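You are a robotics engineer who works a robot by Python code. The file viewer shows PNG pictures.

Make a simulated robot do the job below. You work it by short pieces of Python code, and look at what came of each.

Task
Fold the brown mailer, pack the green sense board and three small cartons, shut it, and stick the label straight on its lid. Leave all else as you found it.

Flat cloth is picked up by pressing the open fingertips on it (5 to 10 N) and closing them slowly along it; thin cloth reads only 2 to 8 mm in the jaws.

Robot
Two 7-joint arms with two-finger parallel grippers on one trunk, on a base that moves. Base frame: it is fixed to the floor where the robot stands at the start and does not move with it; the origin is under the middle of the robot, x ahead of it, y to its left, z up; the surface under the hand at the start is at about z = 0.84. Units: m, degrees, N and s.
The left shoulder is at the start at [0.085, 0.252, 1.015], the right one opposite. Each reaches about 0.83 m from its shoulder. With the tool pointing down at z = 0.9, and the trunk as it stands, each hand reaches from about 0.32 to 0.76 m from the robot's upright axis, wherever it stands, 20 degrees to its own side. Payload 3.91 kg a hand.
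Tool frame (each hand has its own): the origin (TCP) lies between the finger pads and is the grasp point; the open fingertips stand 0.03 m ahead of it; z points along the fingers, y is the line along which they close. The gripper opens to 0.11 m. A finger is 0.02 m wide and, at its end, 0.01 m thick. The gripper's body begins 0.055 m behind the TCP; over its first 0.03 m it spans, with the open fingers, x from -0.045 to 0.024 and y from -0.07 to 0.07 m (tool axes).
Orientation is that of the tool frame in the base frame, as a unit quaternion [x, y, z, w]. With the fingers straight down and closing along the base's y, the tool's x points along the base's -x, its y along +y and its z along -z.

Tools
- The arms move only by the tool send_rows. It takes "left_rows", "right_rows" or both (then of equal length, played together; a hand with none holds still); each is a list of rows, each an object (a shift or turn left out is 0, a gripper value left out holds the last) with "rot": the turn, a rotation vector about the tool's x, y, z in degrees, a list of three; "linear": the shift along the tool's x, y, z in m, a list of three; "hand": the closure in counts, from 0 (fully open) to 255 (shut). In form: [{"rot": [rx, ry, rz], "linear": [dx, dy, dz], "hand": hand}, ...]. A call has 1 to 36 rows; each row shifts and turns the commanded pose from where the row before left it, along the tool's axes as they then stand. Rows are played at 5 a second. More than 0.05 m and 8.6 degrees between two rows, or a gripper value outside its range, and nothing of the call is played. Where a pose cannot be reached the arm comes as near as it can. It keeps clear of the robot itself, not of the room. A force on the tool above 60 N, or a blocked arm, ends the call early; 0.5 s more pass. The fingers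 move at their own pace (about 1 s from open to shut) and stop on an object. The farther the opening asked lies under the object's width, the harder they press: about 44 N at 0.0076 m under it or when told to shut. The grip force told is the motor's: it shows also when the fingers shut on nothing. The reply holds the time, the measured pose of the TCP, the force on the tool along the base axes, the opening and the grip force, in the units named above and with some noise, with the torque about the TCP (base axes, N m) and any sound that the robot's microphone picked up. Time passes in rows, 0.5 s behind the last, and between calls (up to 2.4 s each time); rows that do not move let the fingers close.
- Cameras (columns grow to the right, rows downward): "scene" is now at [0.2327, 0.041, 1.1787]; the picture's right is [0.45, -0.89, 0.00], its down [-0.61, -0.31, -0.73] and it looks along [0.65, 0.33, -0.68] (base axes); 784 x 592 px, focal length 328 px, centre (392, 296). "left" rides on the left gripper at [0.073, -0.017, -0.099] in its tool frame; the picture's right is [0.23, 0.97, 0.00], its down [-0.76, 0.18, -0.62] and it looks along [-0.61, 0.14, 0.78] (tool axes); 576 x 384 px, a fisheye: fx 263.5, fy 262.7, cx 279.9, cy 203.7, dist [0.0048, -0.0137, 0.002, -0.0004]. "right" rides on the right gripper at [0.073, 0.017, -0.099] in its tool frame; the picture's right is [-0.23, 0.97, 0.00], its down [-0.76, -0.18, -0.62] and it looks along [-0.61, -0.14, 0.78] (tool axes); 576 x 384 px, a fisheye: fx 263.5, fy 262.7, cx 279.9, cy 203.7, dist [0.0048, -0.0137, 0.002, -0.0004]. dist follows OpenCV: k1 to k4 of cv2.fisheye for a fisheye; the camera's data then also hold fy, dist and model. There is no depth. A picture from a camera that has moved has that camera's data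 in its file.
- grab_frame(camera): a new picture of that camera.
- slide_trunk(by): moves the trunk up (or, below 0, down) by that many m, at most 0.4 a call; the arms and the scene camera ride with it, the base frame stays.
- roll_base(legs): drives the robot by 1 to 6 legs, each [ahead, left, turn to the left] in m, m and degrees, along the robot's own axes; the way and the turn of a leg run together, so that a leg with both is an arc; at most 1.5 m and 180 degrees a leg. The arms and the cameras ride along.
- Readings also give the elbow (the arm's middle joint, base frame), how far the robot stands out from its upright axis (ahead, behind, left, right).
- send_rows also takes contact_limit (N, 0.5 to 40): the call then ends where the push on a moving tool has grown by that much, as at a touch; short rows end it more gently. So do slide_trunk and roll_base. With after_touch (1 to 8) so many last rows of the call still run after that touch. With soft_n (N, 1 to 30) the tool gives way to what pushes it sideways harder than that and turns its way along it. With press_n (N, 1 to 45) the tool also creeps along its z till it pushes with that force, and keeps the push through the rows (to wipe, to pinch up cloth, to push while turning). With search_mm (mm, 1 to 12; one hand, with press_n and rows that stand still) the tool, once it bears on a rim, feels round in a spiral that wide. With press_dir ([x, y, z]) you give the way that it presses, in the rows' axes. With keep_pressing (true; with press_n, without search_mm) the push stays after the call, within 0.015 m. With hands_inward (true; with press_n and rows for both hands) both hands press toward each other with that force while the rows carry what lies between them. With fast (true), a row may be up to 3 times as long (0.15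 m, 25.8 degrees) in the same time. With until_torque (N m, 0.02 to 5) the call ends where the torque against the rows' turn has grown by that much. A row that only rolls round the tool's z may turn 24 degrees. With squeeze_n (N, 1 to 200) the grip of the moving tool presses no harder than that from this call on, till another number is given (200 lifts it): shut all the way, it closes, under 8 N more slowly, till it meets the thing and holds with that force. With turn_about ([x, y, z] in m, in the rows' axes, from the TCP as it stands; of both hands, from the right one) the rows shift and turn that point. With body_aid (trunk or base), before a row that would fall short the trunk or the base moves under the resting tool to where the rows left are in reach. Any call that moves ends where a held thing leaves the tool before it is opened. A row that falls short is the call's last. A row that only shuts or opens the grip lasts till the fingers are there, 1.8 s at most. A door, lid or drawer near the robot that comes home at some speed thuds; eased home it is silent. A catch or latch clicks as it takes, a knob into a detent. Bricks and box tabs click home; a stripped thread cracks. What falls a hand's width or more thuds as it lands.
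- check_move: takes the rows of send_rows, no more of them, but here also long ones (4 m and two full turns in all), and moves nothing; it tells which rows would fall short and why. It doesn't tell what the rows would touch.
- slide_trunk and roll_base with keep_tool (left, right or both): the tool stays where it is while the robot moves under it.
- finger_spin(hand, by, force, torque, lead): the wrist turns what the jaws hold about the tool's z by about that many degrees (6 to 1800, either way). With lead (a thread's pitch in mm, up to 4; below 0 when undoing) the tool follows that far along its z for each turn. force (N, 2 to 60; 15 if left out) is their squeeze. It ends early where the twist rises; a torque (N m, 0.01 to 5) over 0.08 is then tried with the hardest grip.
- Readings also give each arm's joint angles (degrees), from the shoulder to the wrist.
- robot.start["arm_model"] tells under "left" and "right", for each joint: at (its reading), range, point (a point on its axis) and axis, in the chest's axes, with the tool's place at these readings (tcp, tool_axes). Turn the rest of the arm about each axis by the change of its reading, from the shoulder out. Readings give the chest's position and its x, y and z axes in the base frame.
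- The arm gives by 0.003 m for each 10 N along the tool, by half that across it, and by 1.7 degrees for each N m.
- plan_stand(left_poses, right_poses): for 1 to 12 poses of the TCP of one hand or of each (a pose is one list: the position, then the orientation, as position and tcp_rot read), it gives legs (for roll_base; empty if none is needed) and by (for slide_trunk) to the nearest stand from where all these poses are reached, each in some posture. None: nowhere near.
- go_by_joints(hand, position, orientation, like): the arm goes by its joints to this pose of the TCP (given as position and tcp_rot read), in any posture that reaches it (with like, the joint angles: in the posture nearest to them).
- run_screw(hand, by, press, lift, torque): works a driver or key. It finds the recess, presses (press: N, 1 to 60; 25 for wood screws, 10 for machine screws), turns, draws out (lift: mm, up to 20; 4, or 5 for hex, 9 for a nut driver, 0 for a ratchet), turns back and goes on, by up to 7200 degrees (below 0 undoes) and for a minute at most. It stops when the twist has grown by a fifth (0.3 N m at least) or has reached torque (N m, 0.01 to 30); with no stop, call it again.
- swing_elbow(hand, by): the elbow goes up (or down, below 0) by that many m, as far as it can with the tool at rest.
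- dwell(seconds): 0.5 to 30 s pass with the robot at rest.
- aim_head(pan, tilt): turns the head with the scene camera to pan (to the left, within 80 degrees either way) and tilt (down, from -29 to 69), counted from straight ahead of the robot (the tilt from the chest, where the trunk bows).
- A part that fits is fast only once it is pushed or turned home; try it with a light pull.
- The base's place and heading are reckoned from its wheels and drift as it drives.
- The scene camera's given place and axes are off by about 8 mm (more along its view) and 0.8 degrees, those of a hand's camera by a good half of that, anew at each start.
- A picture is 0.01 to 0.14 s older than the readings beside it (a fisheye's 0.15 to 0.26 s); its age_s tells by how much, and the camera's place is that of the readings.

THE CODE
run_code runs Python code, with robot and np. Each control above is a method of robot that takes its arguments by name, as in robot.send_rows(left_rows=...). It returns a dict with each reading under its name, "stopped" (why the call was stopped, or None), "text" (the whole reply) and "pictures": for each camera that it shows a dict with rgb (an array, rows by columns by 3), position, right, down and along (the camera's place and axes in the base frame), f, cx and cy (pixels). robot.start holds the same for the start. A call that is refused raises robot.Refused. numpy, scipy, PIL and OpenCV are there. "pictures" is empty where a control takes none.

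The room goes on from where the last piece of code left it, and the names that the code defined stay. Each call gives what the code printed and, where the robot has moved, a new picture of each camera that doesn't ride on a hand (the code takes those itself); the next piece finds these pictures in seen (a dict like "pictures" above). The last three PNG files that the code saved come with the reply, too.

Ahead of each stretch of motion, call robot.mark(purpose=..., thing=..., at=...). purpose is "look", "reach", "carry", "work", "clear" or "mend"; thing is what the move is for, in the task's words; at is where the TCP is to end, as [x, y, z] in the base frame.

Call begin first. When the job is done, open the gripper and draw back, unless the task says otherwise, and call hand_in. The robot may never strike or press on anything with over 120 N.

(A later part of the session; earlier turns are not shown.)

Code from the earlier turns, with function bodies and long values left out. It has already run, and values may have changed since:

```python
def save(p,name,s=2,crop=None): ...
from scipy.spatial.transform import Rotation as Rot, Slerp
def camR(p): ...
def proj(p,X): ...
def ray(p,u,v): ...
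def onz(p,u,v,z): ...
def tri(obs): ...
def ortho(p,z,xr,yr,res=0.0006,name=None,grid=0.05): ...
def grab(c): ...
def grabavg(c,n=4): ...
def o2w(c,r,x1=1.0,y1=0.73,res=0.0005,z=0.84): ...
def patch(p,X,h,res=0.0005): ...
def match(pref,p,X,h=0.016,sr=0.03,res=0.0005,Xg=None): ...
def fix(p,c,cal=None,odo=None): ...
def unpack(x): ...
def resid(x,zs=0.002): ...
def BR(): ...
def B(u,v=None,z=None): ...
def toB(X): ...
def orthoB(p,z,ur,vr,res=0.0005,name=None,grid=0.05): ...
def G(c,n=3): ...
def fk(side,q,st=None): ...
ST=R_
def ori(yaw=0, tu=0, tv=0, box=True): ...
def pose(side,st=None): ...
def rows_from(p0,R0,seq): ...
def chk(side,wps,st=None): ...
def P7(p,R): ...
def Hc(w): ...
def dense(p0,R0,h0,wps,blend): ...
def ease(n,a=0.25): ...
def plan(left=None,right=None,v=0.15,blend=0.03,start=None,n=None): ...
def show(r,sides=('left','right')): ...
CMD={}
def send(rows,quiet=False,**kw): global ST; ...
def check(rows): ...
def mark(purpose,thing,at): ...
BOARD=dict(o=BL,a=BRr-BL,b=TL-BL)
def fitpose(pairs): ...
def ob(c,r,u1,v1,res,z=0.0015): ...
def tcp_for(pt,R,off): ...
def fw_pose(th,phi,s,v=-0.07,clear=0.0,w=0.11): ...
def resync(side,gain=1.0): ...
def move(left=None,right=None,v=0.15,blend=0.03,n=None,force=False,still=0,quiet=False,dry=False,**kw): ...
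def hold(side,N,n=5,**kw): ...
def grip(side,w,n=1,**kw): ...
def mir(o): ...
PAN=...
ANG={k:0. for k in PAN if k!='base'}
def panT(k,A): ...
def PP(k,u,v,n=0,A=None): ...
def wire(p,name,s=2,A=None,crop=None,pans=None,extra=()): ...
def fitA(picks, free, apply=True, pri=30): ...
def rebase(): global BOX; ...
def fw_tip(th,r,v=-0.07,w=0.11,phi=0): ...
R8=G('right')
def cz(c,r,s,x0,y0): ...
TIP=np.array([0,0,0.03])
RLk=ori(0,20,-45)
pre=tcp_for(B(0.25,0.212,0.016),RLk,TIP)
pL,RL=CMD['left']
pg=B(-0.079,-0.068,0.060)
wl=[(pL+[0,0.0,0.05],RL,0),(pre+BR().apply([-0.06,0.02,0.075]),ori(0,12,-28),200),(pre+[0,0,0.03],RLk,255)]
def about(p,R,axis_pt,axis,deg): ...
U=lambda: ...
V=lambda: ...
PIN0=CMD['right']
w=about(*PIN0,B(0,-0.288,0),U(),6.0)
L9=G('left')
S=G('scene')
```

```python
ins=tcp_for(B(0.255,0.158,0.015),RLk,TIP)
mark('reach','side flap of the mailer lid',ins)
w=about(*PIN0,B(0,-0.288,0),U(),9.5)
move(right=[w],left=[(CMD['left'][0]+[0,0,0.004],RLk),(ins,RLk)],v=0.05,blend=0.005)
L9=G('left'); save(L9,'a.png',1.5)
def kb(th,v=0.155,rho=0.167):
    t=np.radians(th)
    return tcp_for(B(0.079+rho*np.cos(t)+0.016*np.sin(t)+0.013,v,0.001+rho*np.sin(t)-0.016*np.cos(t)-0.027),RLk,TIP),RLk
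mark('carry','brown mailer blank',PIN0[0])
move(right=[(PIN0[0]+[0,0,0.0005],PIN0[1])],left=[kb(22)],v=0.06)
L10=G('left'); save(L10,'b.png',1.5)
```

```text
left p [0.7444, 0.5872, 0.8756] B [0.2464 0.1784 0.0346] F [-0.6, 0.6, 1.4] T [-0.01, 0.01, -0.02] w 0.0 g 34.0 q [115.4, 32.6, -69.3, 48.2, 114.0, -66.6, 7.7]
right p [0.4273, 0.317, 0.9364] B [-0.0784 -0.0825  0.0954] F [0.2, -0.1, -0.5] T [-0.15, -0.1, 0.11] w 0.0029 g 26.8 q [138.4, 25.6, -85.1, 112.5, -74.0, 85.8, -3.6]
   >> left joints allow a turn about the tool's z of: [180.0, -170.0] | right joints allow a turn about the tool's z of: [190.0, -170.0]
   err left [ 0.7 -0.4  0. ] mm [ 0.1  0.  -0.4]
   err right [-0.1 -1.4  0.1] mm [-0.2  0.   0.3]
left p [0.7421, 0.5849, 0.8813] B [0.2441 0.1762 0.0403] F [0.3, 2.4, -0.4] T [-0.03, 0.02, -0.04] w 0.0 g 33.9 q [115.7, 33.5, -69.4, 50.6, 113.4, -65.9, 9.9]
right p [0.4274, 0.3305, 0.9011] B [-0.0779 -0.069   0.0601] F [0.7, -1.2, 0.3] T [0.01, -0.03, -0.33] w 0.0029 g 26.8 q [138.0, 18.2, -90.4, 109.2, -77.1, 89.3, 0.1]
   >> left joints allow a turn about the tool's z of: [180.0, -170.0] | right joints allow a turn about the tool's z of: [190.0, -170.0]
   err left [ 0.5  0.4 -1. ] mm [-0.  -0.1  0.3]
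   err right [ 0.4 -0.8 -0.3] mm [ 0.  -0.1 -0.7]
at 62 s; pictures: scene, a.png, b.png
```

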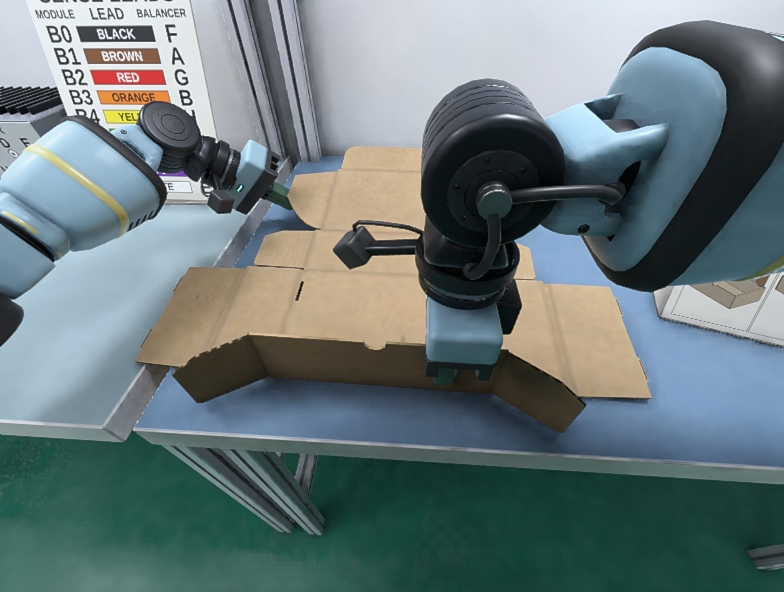

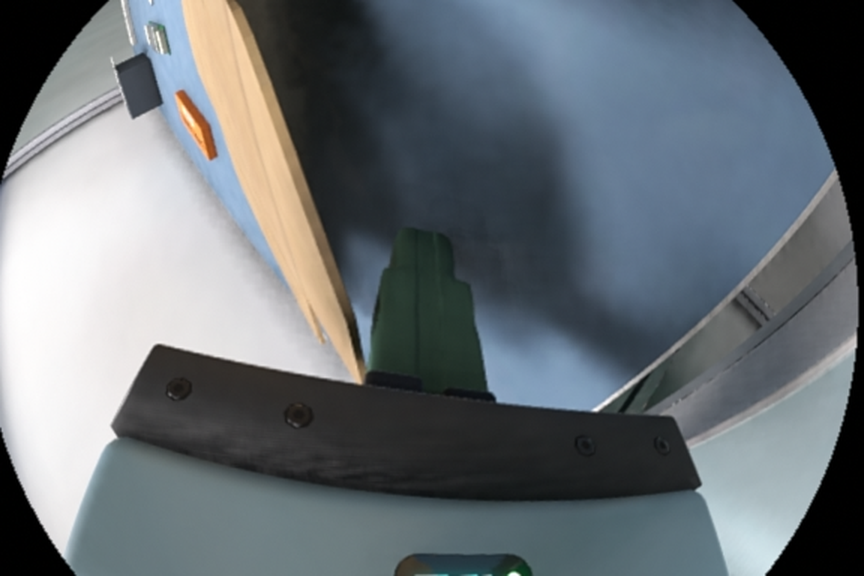

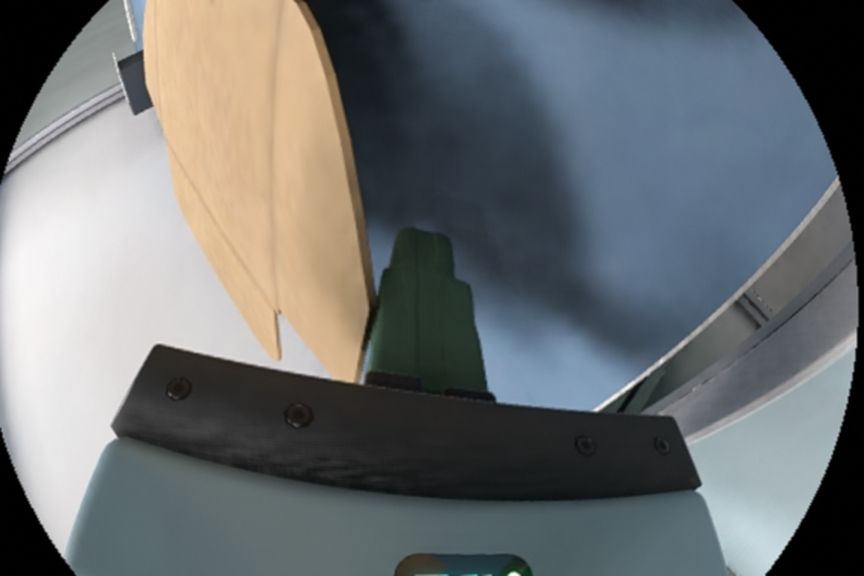

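```python
ph=B(-0.012,-0.005,0.0315)
mark('reach','floor of the brown mailer',ph)
grip('right',0.04)
p,R=CMD['right']
move(right=[(B(-0.082,-0.066,0.122),ori(-90),Hc(0.06)),(B(-0.012,-0.005,0.122),ori(-90),Hc(0.075)),(ph+[0,0,0.022],ori(-90))],v=0.15,blend=0.025)
mark('work','back wall of the brown mailer',ph)
move(right=[(ph+[0,0,-0.002],ori(-90))],v=0.04)
hold('right',22,n=4); show(ST,['left'])
S=G('scene'); L10=G('left'); R10=G('right')
ANG.update(du=0,dv=0,dz=0,rx=0,ry=0,rz=0,F=83,K=20)
wire(S,'a.png',crop=(80,100,700,450)); wire(L10,'b.png',1.5); wire(R10,'c.png')
```

```text
right p [0.4275, 0.3305, 0.9011] B [-0.0778 -0.069   0.0601] F [0.4, 0.8, 0.6] T [0.03, -0.01, 0.02] w 0.0405 g 0.1 q [138.0, 18.2, -90.4, 109.2, -77.1, 89.3, -0.4]
   >> right joints allow a turn about the tool's z of: [190.0, -170.0]
right p [0.4904, 0.3984, 0.894] B [-0.0129 -0.003   0.053 ] F [-0.6, -0.2, -0.2] T [-0.02, -0.01, 0.0] w 0.0746 g 0.1 q [135.5, 5.1, -92.3, 86.1, -78.9, 89.6, -10.9]
   >> right joints allow a turn about the tool's z of: [200.0, -160.0]
   err right [-0.9  2.  -0.5] mm [-0.   0.2  0.3]
right p [0.4918, 0.3955, 0.8725] B [-0.0116 -0.0059  0.0315] F [0.8, -1.0, 6.7] T [-0.12, 0.13, -0.01] w 0.0746 g 0.2 q [133.6, 5.6, -93.5, 87.0, -81.0, 87.5, -10.5]
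   >> right joints allow a turn about the tool's z of: [200.0, -160.0]
   err right [ 0.4 -0.9  2. ] mm [ 0.4 -0.1  0.1]
right p [0.4918, 0.3955, 0.8722] B [-0.0116 -0.0059  0.0312] F [0.7, -2.4, 22.8] T [-0.18, 0.23, 0.02] w 0.0746 g 0.6 q [133.4, 5.5, -93.5, 86.8, -81.1, 87.6, -10.7]
   >> right joints allow a turn about the tool's z of: [200.0, -160.0]
left p [0.7401, 0.5844, 0.8812] B [0.2421 0.1757 0.0402] F [1.6, 1.2, -1.0] T [-0.02, 0.01, 0.01] w 0.0 g 34.4 q [114.9, 33.2, -69.4, 50.0, 113.4, -65.6, 9.2]
   >> right joints allow a turn about the tool's z of: [200.0, -160.0]
at 67 s; pictures: scene, a.png, b.png, c.png
```

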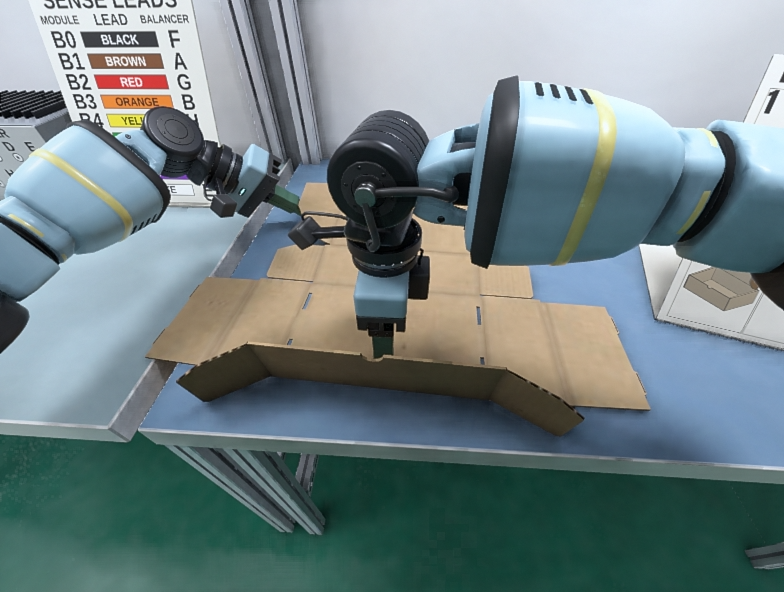

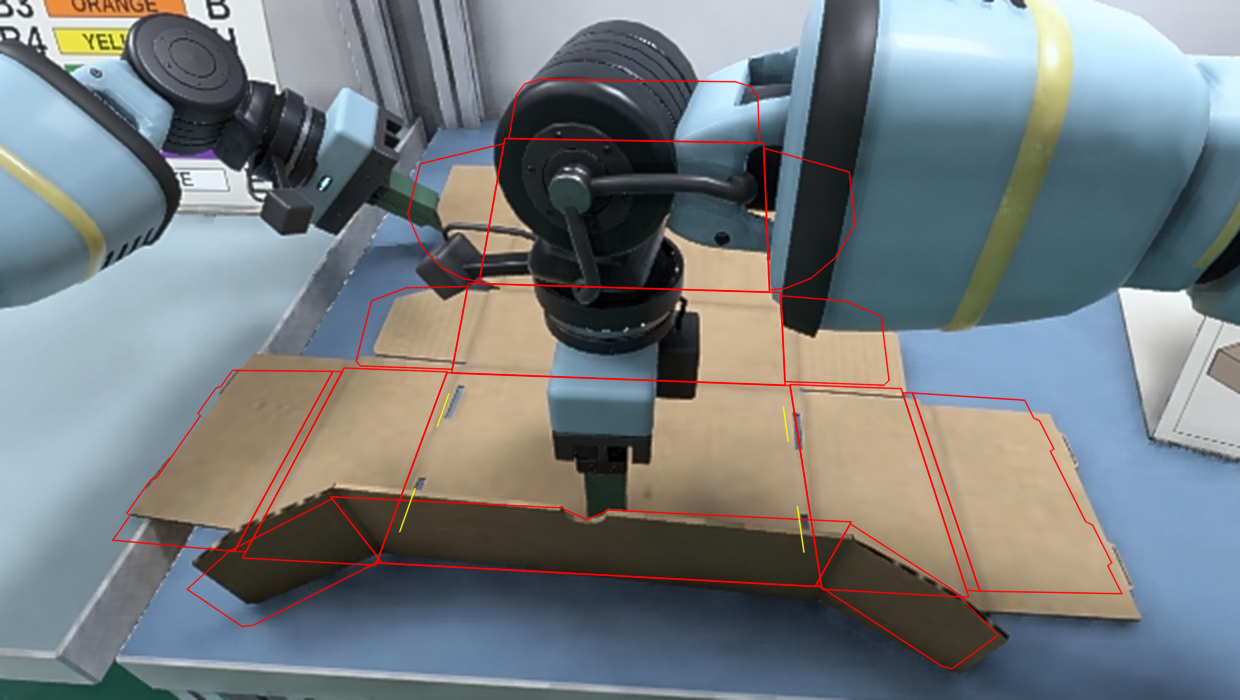

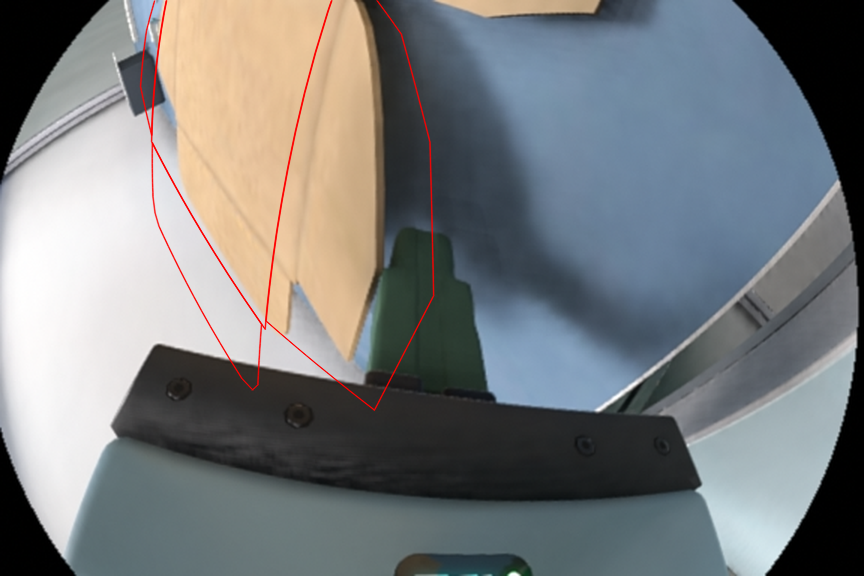

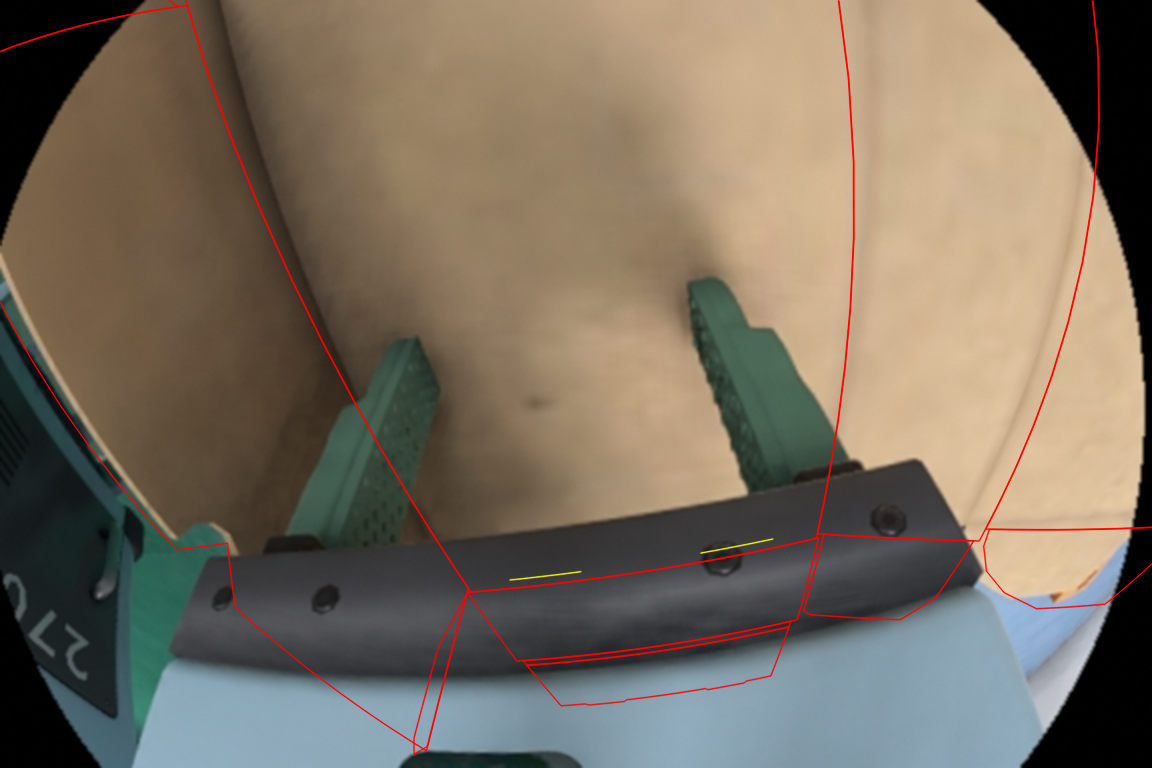

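```python
def cs(c,r): return cz(c,r,2,80,100)
ANG.update(K=12,lid=5,DL=3,rz=-3)
fitA([(S,'IL',-0.073,0.287,*cs(131,515)),(S,'IL',0.073,0.287,*cs(253,354)),(S,'IR',-0.073,-0.287,*cs(1140,619)),(S,'IR',0.073,-0.287,*cs(1051,414)),(S,'base',0.042,0.1185,*cs(455,402)),(S,'base',0.042,-0.1185,*cs(797,431)),
 (S,'F',-0.157,0.122,*cs(335,487)),(S,'F',-0.157,-0.122,*cs(853,537)),(S,'DL',0.280,0.184,*cs(452,166)),(L10,'DL',0.280,0.184,351/0.75,360/0.75),(L10,'lid',0.305,0.1135,296/0.75,283/0.75),(R10,'K',0.158,-0.1135,964,527),(L10,'KL',0.152,0.171,487/0.75,16/0.75)],['du','dv','rz','F','K','lid','DL'])
rebase(); print(toB(PP('DL',0.25,0.184)), toB(pose('left')[0]+pose('left')[1].apply(TIP)))
wire(S,'a.png',crop=(80,100,700,450)); wire(L10,'b.png',1.5)
```

```text
{'du': 0.6, 'dv': -5.5, 'rz': -3.2, 'F': 81.5, 'K': 11.8, 'lid': 1.2, 'DL': 15.2} res px [0.8 1.3 1.7 2.7 0.8 0.6 0.6 0.8 0.8 4.1 3.  2.7 0.7]
BOX [0.504  0.3962 0.841 ] -1.5060028507729657
[0.2418 0.1815 0.0558] [0.2415 0.1741 0.0206]
at 67 s; pictures: a.png, b.png
```

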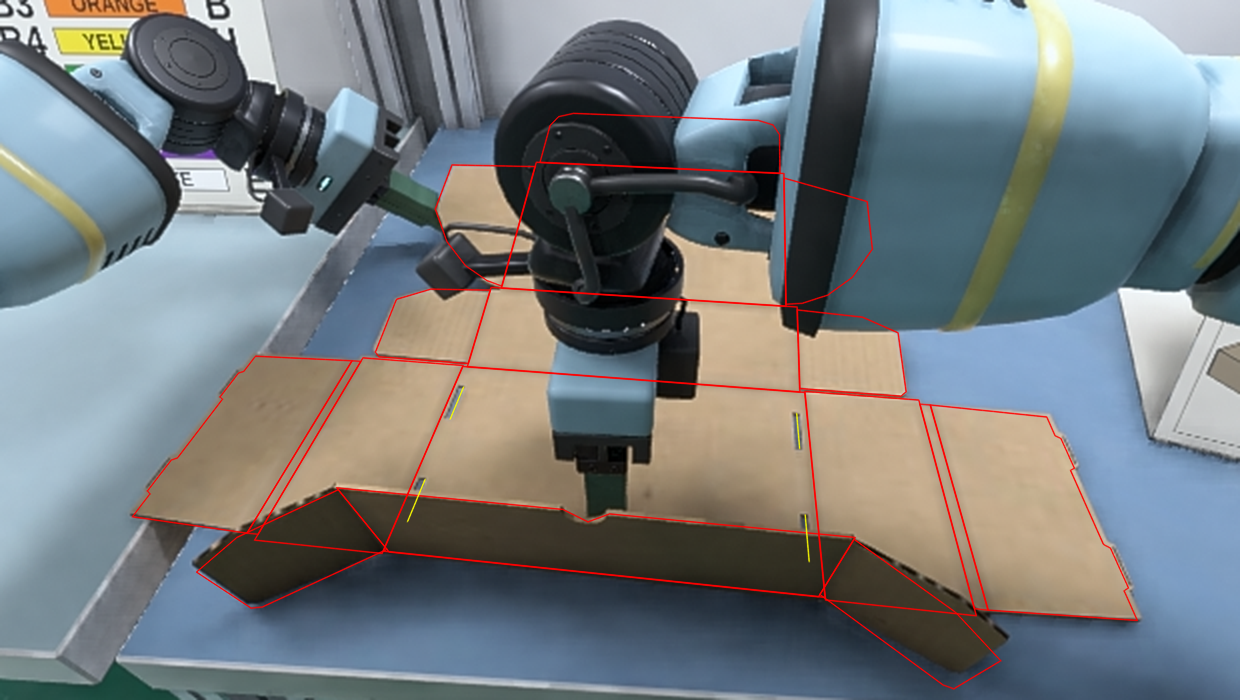

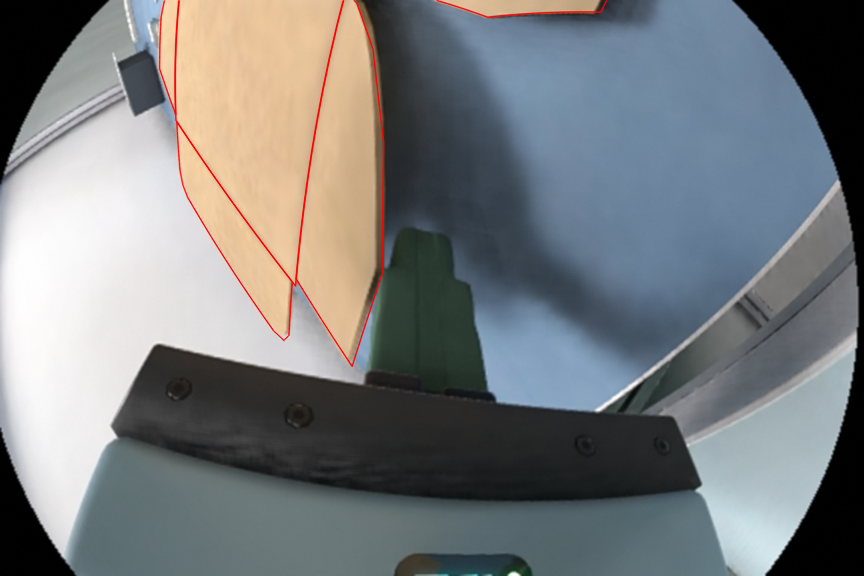

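```python
def look(d,xh,box=True):
    z=np.array(d,float); z/=np.linalg.norm(z); x=np.array(xh,float); x-=z*(x@z); x/=np.linalg.norm(x)
    R=Rot.from_matrix(np.array([x,np.cross(z,x),z]).T); return BR()*R if box else R
def kb(th,v,m,inc,rho=0.163,fw=24):
    t=np.radians(th); i=np.radians(inc); f=np.radians(fw)
    R=look([np.cos(i)*np.sin(f),-np.cos(i)*np.cos(f),-np.sin(i)],[-1,0,0])
    return tcp_for(B(0.079+rho*np.cos(t)+m*np.sin(t),v,0.001+rho*np.sin(t)-m*np.cos(t)),R,TIP),R
resync('left')
wps=[kb(18,0.167,0.010,34),kb(25,0.160,0.006,26),kb(35,0.148,0.004,14),kb(45,0.135,0.009,12)]
mark('work','back wall of the brown mailer',wps[-1][0])
move(left=wps,v=0.07,blend=0.01,still=3)
S=G('scene'); L10=G('left'); ANG.update(K=45,lid=0,DL=12)
wire(S,'a.png',crop=(80,50,700,450)); wire(L10,'b.png',1.5)
```

```text
left p [0.6968, 0.5528, 0.9578] B [0.1886 0.1616 0.1168] F [1.1, 1.0, -1.4] T [0.05, 0.02, 0.06] w 0.0 g 34.2 q [103.0, 42.1, -55.0, 70.9, 131.0, -52.2, 21.6]
   >> left joints allow a turn about the tool's z of: [200.0, -160.0]
   err left [-0.1 -0.2  0.7] mm [ 0.3 -0.2  0. ]
at 71 s; pictures: scene, a.png, b.png
```

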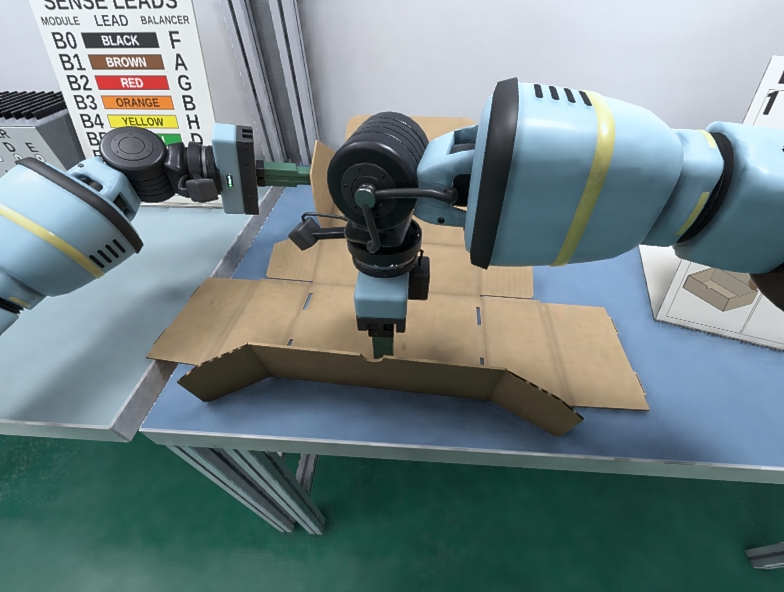

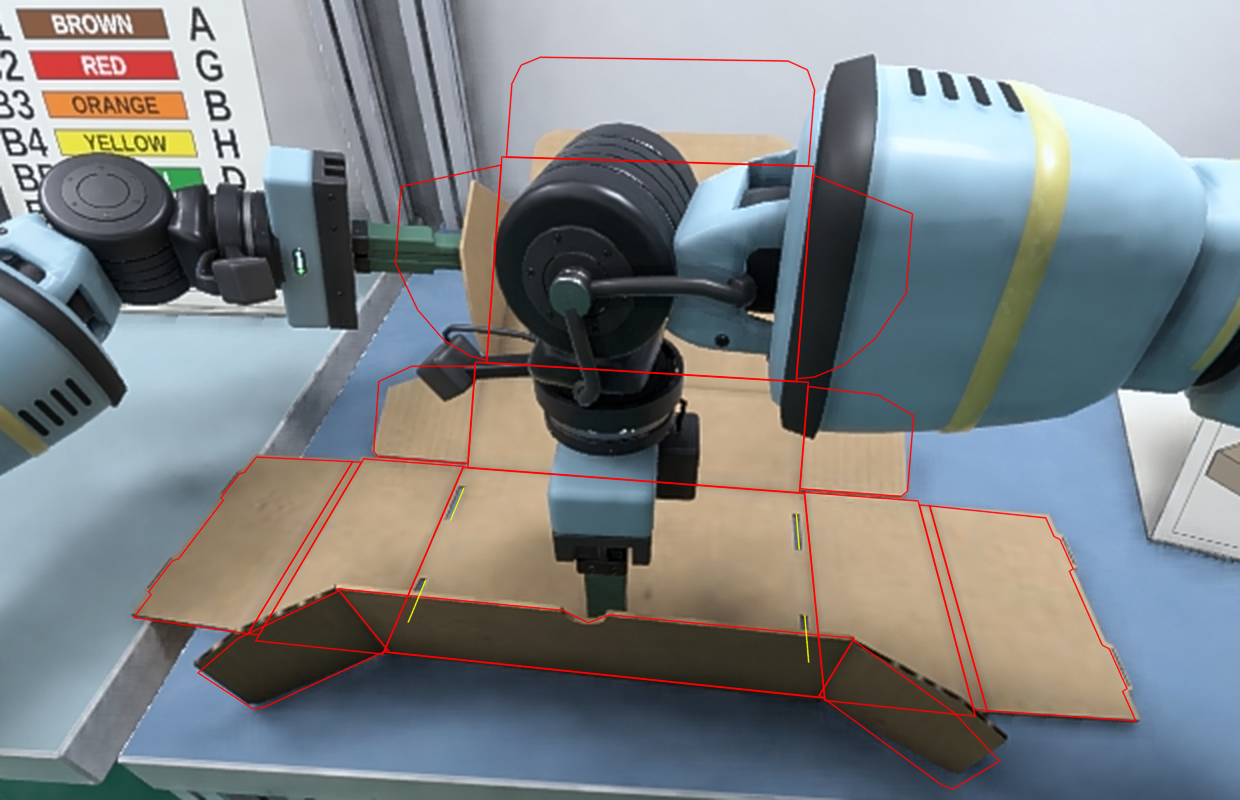

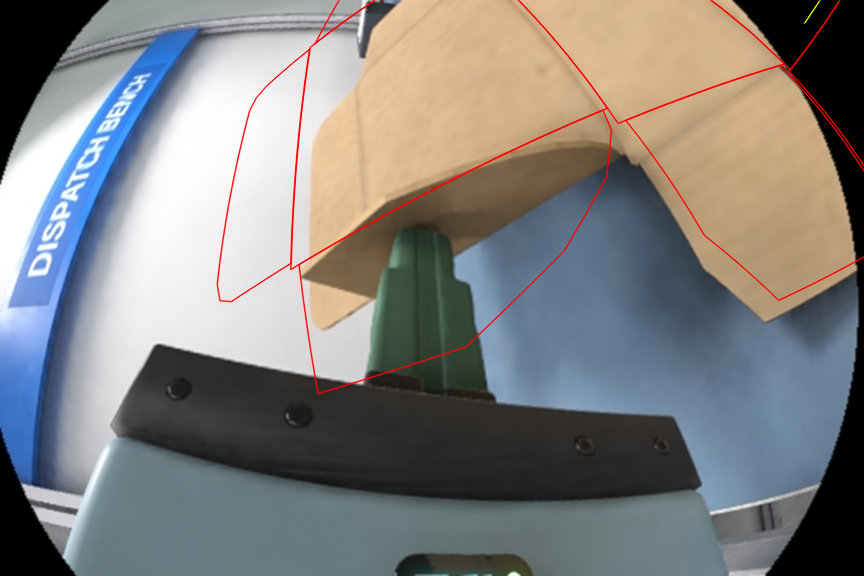

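```python
def cs(c,r): return cz(c,r,2,80,50)
k=1/0.75
ANG.update(K=33,lid=0,DL=70)
R10=G('right')
fitA([(S,'DL',0.280,0.184,*cs(472,181)),(S,'DL',0.224,0.184,*cs(461,236)),(L10,'DL',0.280,0.184,356*k,228*k),(L10,'DL',0.224,0.184,387*k,200*k),(L10,'lid',0.305,0.1135,301*k,276*k),(L10,'lid',0.159,0.1135,623*k,154*k),(L10,'KL',0.140,0.196,767*k,322*k),(L10,'KL',0.152,0.171,708*k,270*k),(S,'T',0.385,0.09,*cs(553,130)),(S,'T',0.385,-0.09,*cs(765,137))],['K','lid','DL','T'])
tip=pose('left')[0]+pose('left')[1].apply(TIP); R_,t_=panT('lid',ANG); print(R_.T@(tip-t_))
wire(S,'a.png',crop=(80,50,700,450)); wire(L10,'b.png',1.5)
```

```text
{'K': 25.8, 'lid': 7.2, 'DL': 77.5, 'T': -5.3} res px [ 1.7  5.9 45.7 11.1 56.4  4.1  3.3  4.6  3.3  3.5]
[0.2412 0.1348 0.0354]
at 71 s; pictures: a.png, b.png
```

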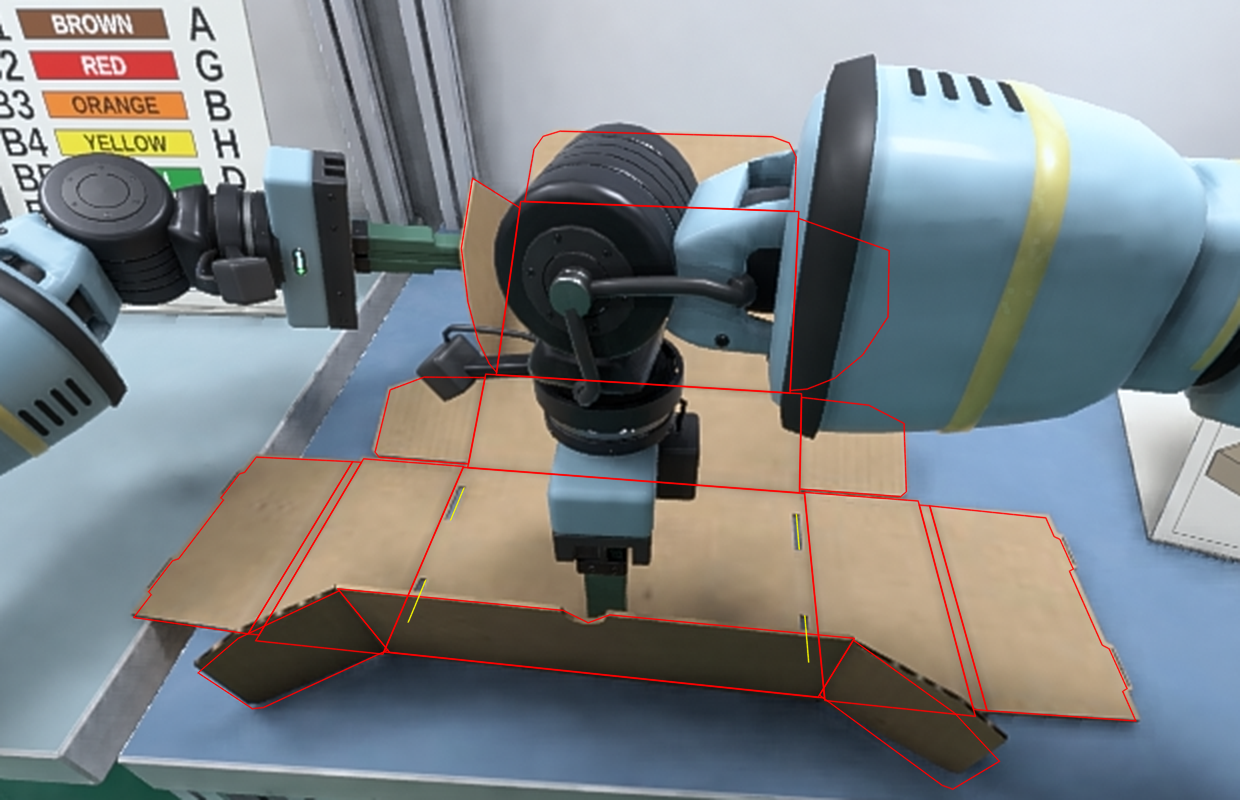

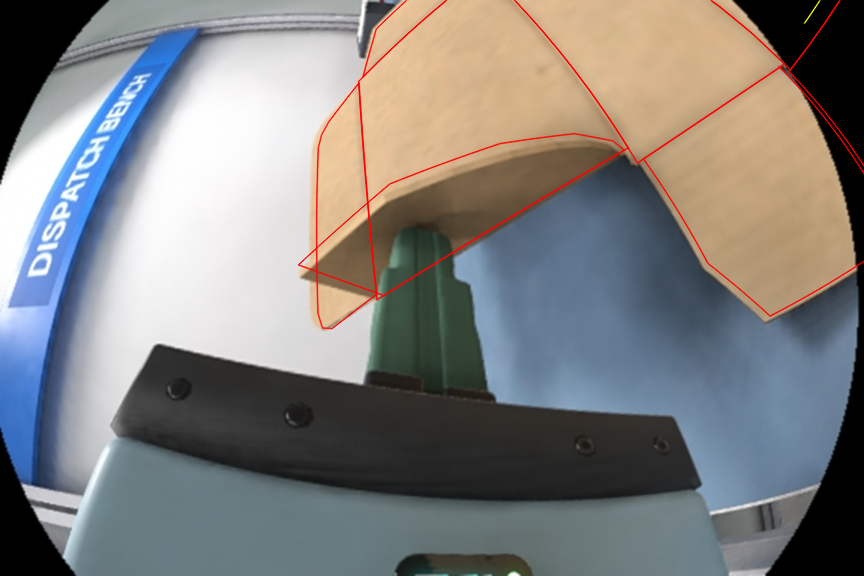

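```python
def lk(u,v,z,inc,fw=24):
    i=np.radians(inc); f=np.radians(fw)
    R=look([np.cos(i)*np.sin(f),-np.cos(i)*np.cos(f),-np.sin(i)],[-1,0,0])
    return tcp_for(B(u,v,z),R,TIP),R
wps=[lk(0.235,0.165,0.06,26),lk(0.262,0.158,0.017,38)]
mark('mend','lid of the brown mailer',wps[-1][0])
move(left=wps,v=0.09,blend=0.015)
S=G('scene'); L10=G('left'); ANG.update(K=14,lid=0,DL=36,T=0)
wire(S,'a.png',crop=(80,50,700,450)); wire(L10,'b.png',2)
```

```text
left p [0.7602, 0.5711, 0.8797] B [0.2515 0.1815 0.0387] F [-1.6, 3.3, 2.0] T [-0.05, -0.01, -0.02] w 0.0 g 34.2 q [115.7, 23.6, -65.0, 31.8, 115.1, -71.2, 5.6]
   >> left joints allow a turn about the tool's z of: [180.0, -170.0]
   err left [-0.9  1.9  3.2] mm [-0.1 -0.2 -0.2]
at 73 s; pictures: scene, a.png, b.png
```

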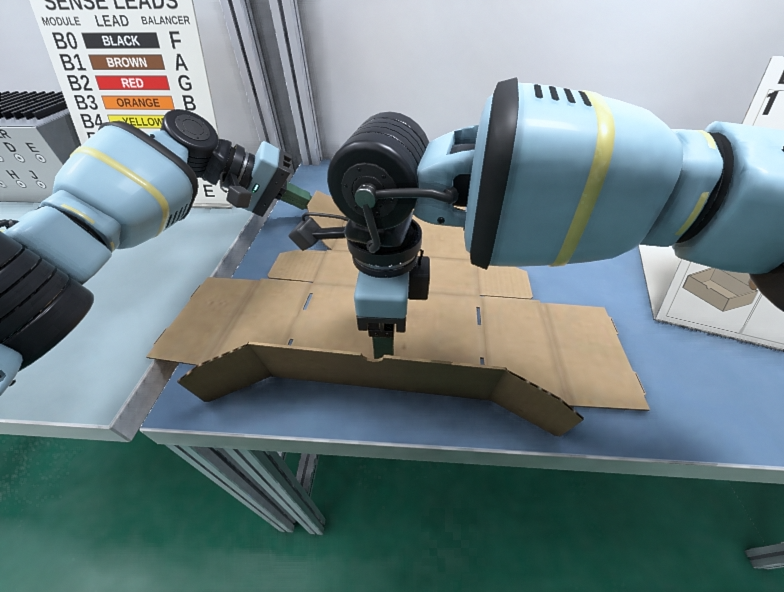

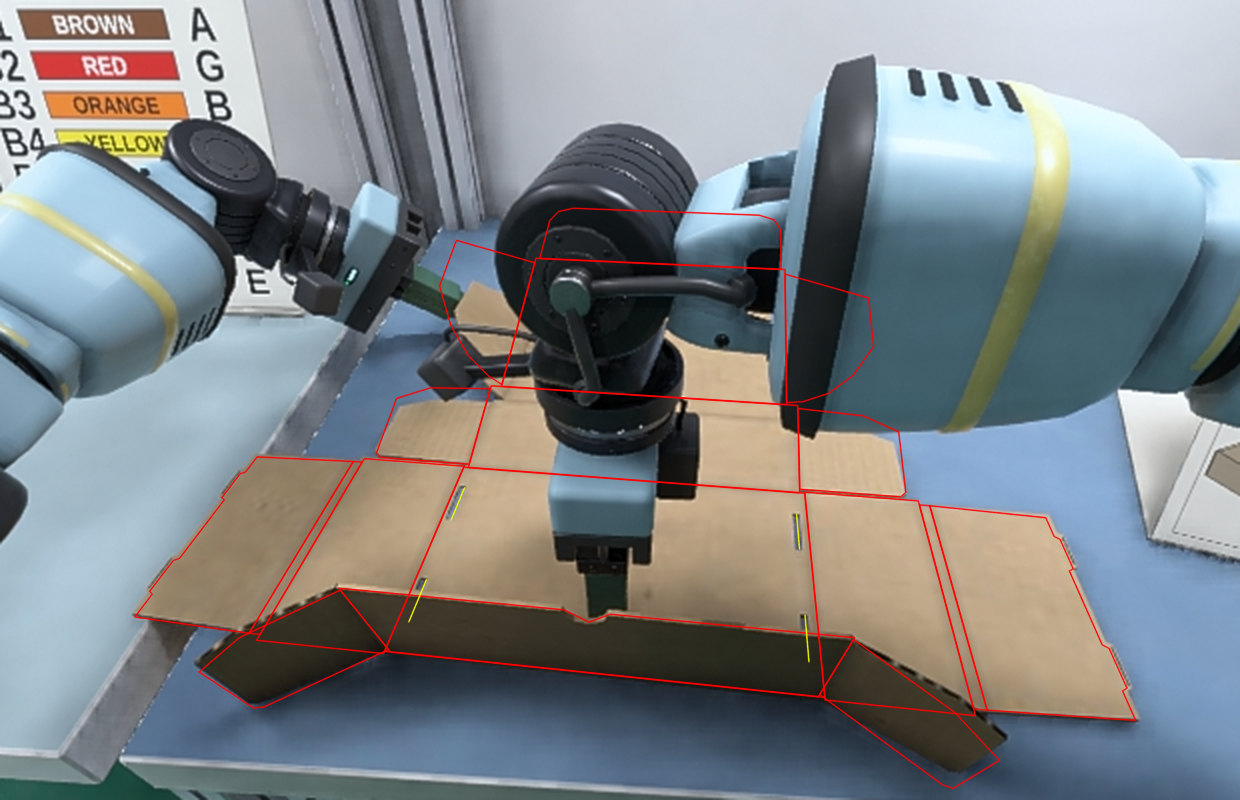

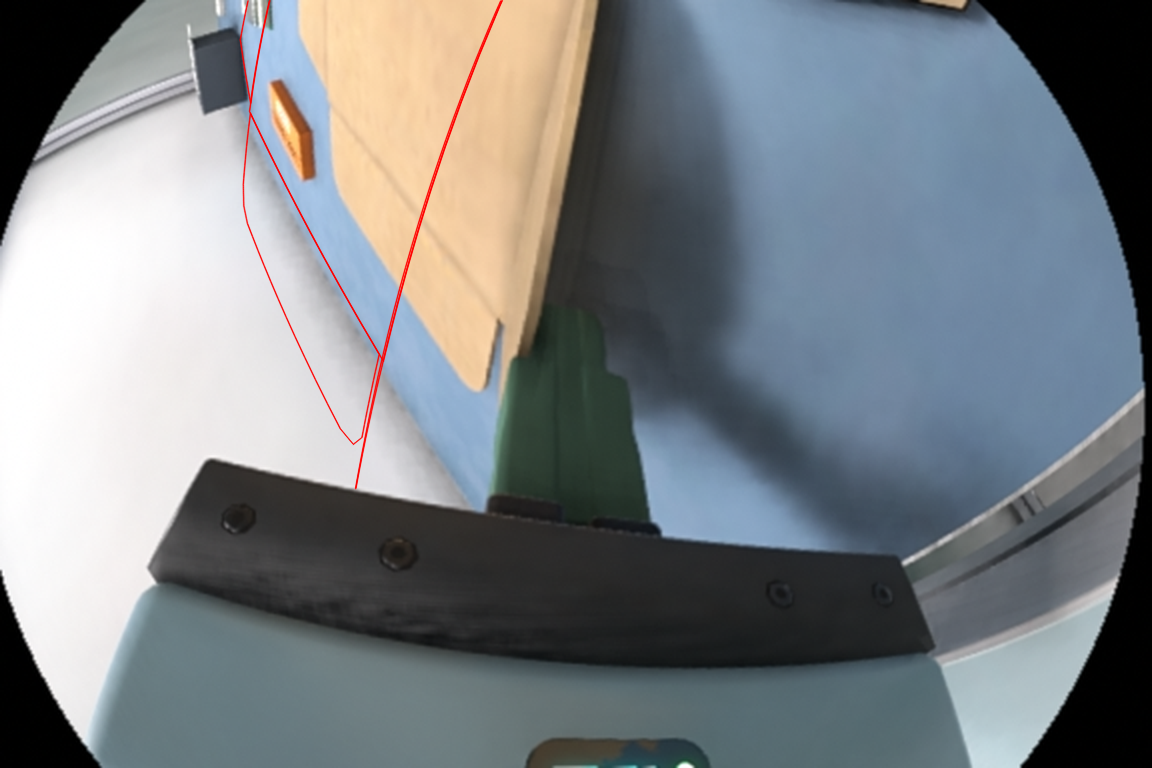

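```python
resync('left')
def flap_pose(A,fa,r,u=0.25,fw=20,side='L'):
    # fingers on the dust flap at flap angle fa, tips r from its crease
    A=dict(A); A['D'+side]=fa; sg=1 if side=='L' else -1
    Rp,tp=panT('D'+side,A); f=np.radians(fw)
    R=look(Rp@np.array([np.sin(f),-sg*np.cos(f),0]),Rp@np.array([-1.,0,0]),False)
    return tcp_for(Rp@np.array([u,sg*(0.1135+r),0])+tp,R,TIP),R
ANG.update(K=2,lid=0,DL=40)
p,R=CMD['left']
w=flap_pose(ANG,45,0.088,u=0.235)
mark('mend','side flap of the mailer lid',w[0])
move(left=[(p-R.apply([0,0,0.03])+[0,0.004,0],R,255),(w[0]+[0,0.004,-0.004],w[1],220),(w[0],w[1],Hc(0.04))],v=0.08,blend=0.008,still=1)
S=G('scene'); L10=G('left')
wire(S,'a.png',crop=(80,50,700,450)); wire(L10,'b.png',2)
```

```text
left p [0.7336, 0.5843, 0.9262] B [0.2246 0.194  0.0852] F [-0.5, 0.8, 0.1] T [0.01, -0.01, -0.03] w 0.0406 g 0.1 q [118.3, 35.6, -69.3, 55.0, 112.1, -66.6, 18.9]
   >> left joints allow a turn about the tool's z of: [190.0, -160.0]
   err left [ 2.8 -1.6 -3. ] mm [0.  0.  0.2]
at 76 s; pictures: scene, a.png, b.png
```

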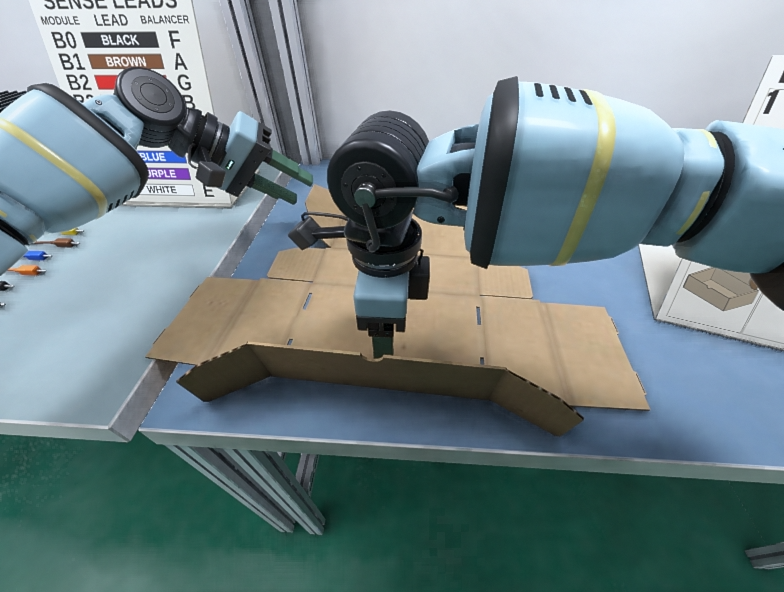

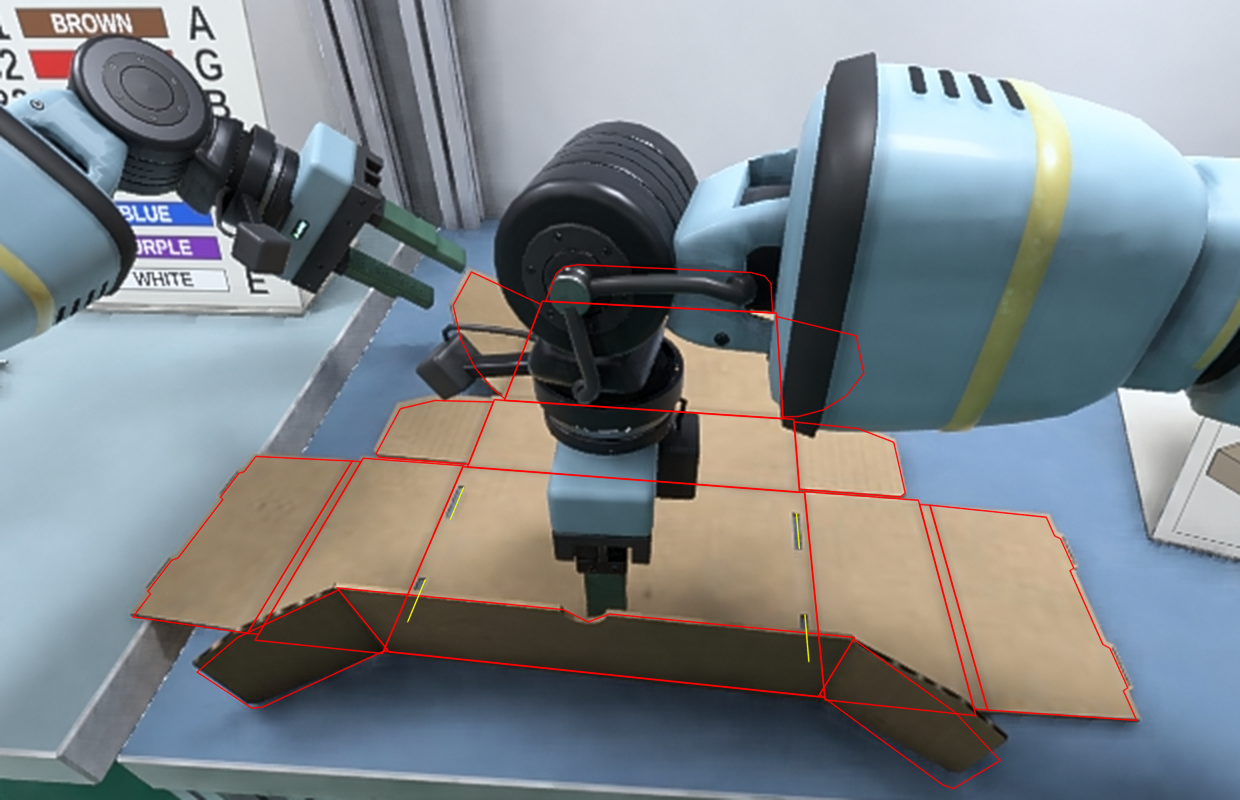

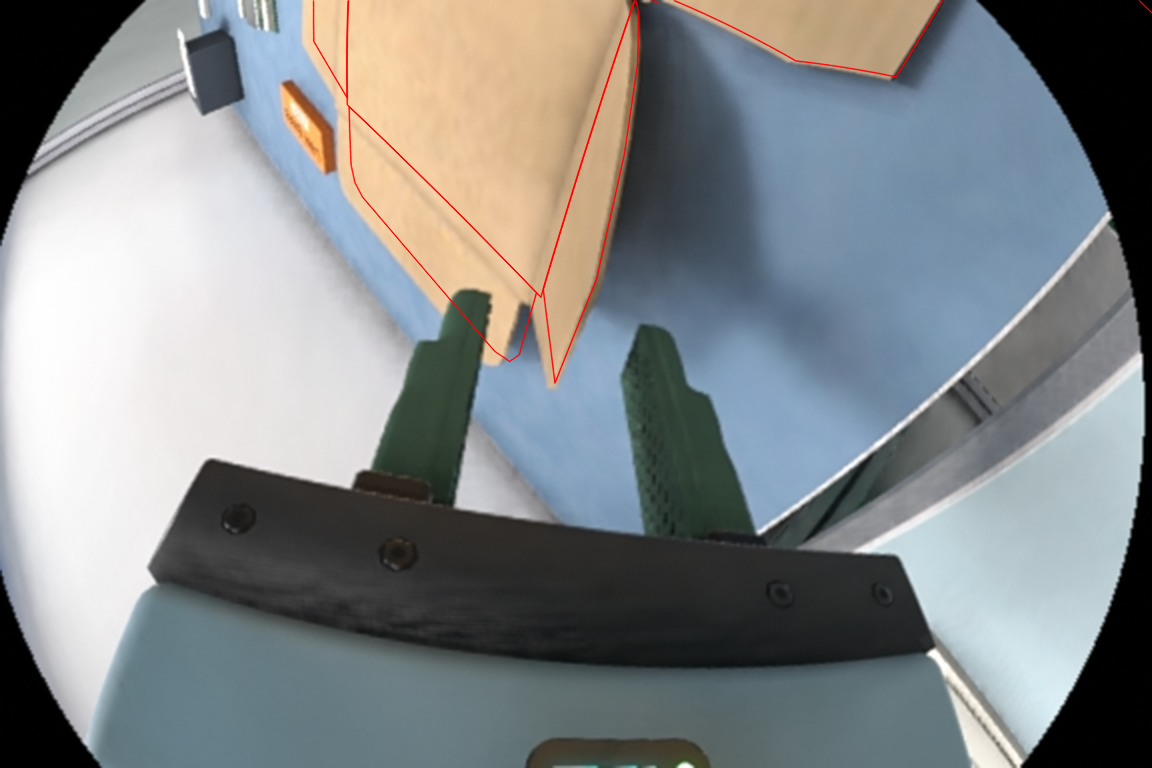

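```python
def boxpts(x,y,z,d=0.008):
    g=[np.linspace(a,b,max(2,int(np.ceil((b-a)/d))+1)) for a,b in(x,y,z)]
    M=np.stack(np.meshgrid(*g,indexing='ij'),-1).reshape(-1,3)
    on=np.zeros(len(M),bool)
    for i,(a,b) in enumerate((x,y,z)): on|=np.isclose(M[:,i],a)|np.isclose(M[:,i],b)
    return M[on]
def sph(c,r,n=150):
    i=np.arange(n)+0.5; ph=np.arccos(1-2*i/n); th=np.pi*(1+5**0.5)*i
    return np.array(c)+r*np.stack([np.cos(th)*np.sin(ph),np.sin(th)*np.sin(ph),np.cos(ph)],1)
def handparts(side,w):
    sg=-1 if side=='left' else 1; h=w/2
    f=np.concatenate([boxpts((-.01,.01),(h,h+.01),(0,.03),0.005),boxpts((-.01,.01),(h,h+.016),(-.055,0),0.005)])
    a=np.linspace(0,6.28,20); cyl=np.concatenate([np.stack([0.042*np.cos(a),0.042*np.sin(a),np.full(20,z)],1) for z in(-0.125,-0.14,-0.16)])
    return {'f+':f,'f-':f*[1,-1,1],'body':boxpts((-.045,.024),(-.07,.07),(-.118,-.055)),'cam':sph((0.083,sg*0.019,-0.112),0.026,60),'wrist':np.concatenate([cyl,sph((0,0,-0.19),0.06)])}
def polydist(X,k,A):
    R,t=panT(k,A); Q=(X-t)@R; o=np.array(PAN[k][3]); d2=np.full(len(Q),1e9); ins=np.zeros(len(Q),bool)
    for a,b in zip(o,np.roll(o,-1,0)):
        e=b-a; s=np.clip(((Q[:,:2]-a)@e)/(e@e),0,1); d2=np.minimum(d2,((Q[:,:2]-a-s[:,None]*e)**2).sum(1))
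        if a[1]!=b[1]: ins^=((a[1]>Q[:,1])!=(b[1]>Q[:,1]))&(Q[:,0]<a[0]+(Q[:,1]-a[1])*e[0]/e[1])
    return np.sqrt(np.where(ins,0,d2)+Q[:,2]**2).min()
def boarddist(X):
    o,a,b=BOARD['o'],BOARD['a'],BOARD['b']; s=np.clip((X-o)@a/(a@a),0,1); t=np.clip((X-o)@b/(b@b),0,1)
    return np.linalg.norm(X-o-s[:,None]*a-t[:,None]*b,axis=1).min()
def clear(side,p,R,w,A=None,lim=0.012,tag='',skip=()):
    A=A or ANG; out=[]
    for nm,pts in handparts(side,w).items():
        X=p+R.apply(pts); on=X[:,0]>0.355
        if on.any() and X[on,2].min()-0.841<lim: out.append(f'{nm}/table {1e3*(X[on,2].min()-0.841):.0f}')
        d=boarddist(X)
        if d<0.04: out.append(f'{nm}/BOARD {1e3*d:.0f}')
        for k in PAN:
            if k in skip: continue
            d=polydist(X,k,A)
            if d<lim: out.append(f'{nm}/{k} {1e3*d:.0f}')
    print(tag,side,', '.join(out) if out else 'clear')
def handgap(pl,Rl,wl,pr,Rr,wr):
    from scipy.spatial import cKDTree
    a=handparts('left',wl); b=handparts('right',wr); best=(9,'')
    for ka,xa in a.items():
        T=cKDTree(pl+Rl.apply(xa))
        for kb_,xb in b.items(): best=min(best,(T.query(pr+Rr.apply(xb))[0].min(),ka+'/'+kb_))
    return round(best[0],3),best[1]
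def AA(**k): A=dict(ANG); A.update(k); return A
ANG.update(K=4,DL=38); resync('left',0.7)
KP=[(4,45),(20,45),(40,42),(60,35),(85,22),(110,10),(130,2),(148,0)]
for K,fa in KP:
    w=flap_pose(AA(K=K),fa,0.028,u=0.255); clear('left',*w,0.003,AA(K=K,DL=fa),tag=K,skip=('DL',))
    if K<90: print('   ',handgap(*w,0.003,*pose('right'),0.075)); clear('right',*pose('right'),0.075,AA(K=K,DL=fa),tag='   ',skip=('base',))
move(left=[flap_pose(AA(K=K),fa,0.028,u=0.255) for K,fa in KP[:5]],dry=True)
```

```text
4 left clear
    (np.float64(0.115), 'cam/cam')
    right f+/table 1, f-/table 1, body/F 10
20 left clear
    (np.float64(0.092), 'cam/cam')
    right f+/table 1, f-/table 1, body/F 10
40 left clear
    (np.float64(0.08), 'cam/cam')
    right f+/table 1, f-/table 1, body/F 10
60 left clear
    (np.float64(0.06), 'body/cam')
    right f+/table 1, f-/table 1, body/F 10
85 left clear
    (np.float64(0.065), 'f-/cam')
    right f+/table 1, f-/table 1, body/F 10
110 left cam/table 8, cam/IL 7
130 left cam/table -2, cam/IL 1
148 left body/table -4, body/OL 11, body/SL 7, body/IL 0, cam/table -15, cam/SL 11, cam/IL 0, wrist/table -5
19 rows; every row is in reach
at 76 s; pictures: scene
```

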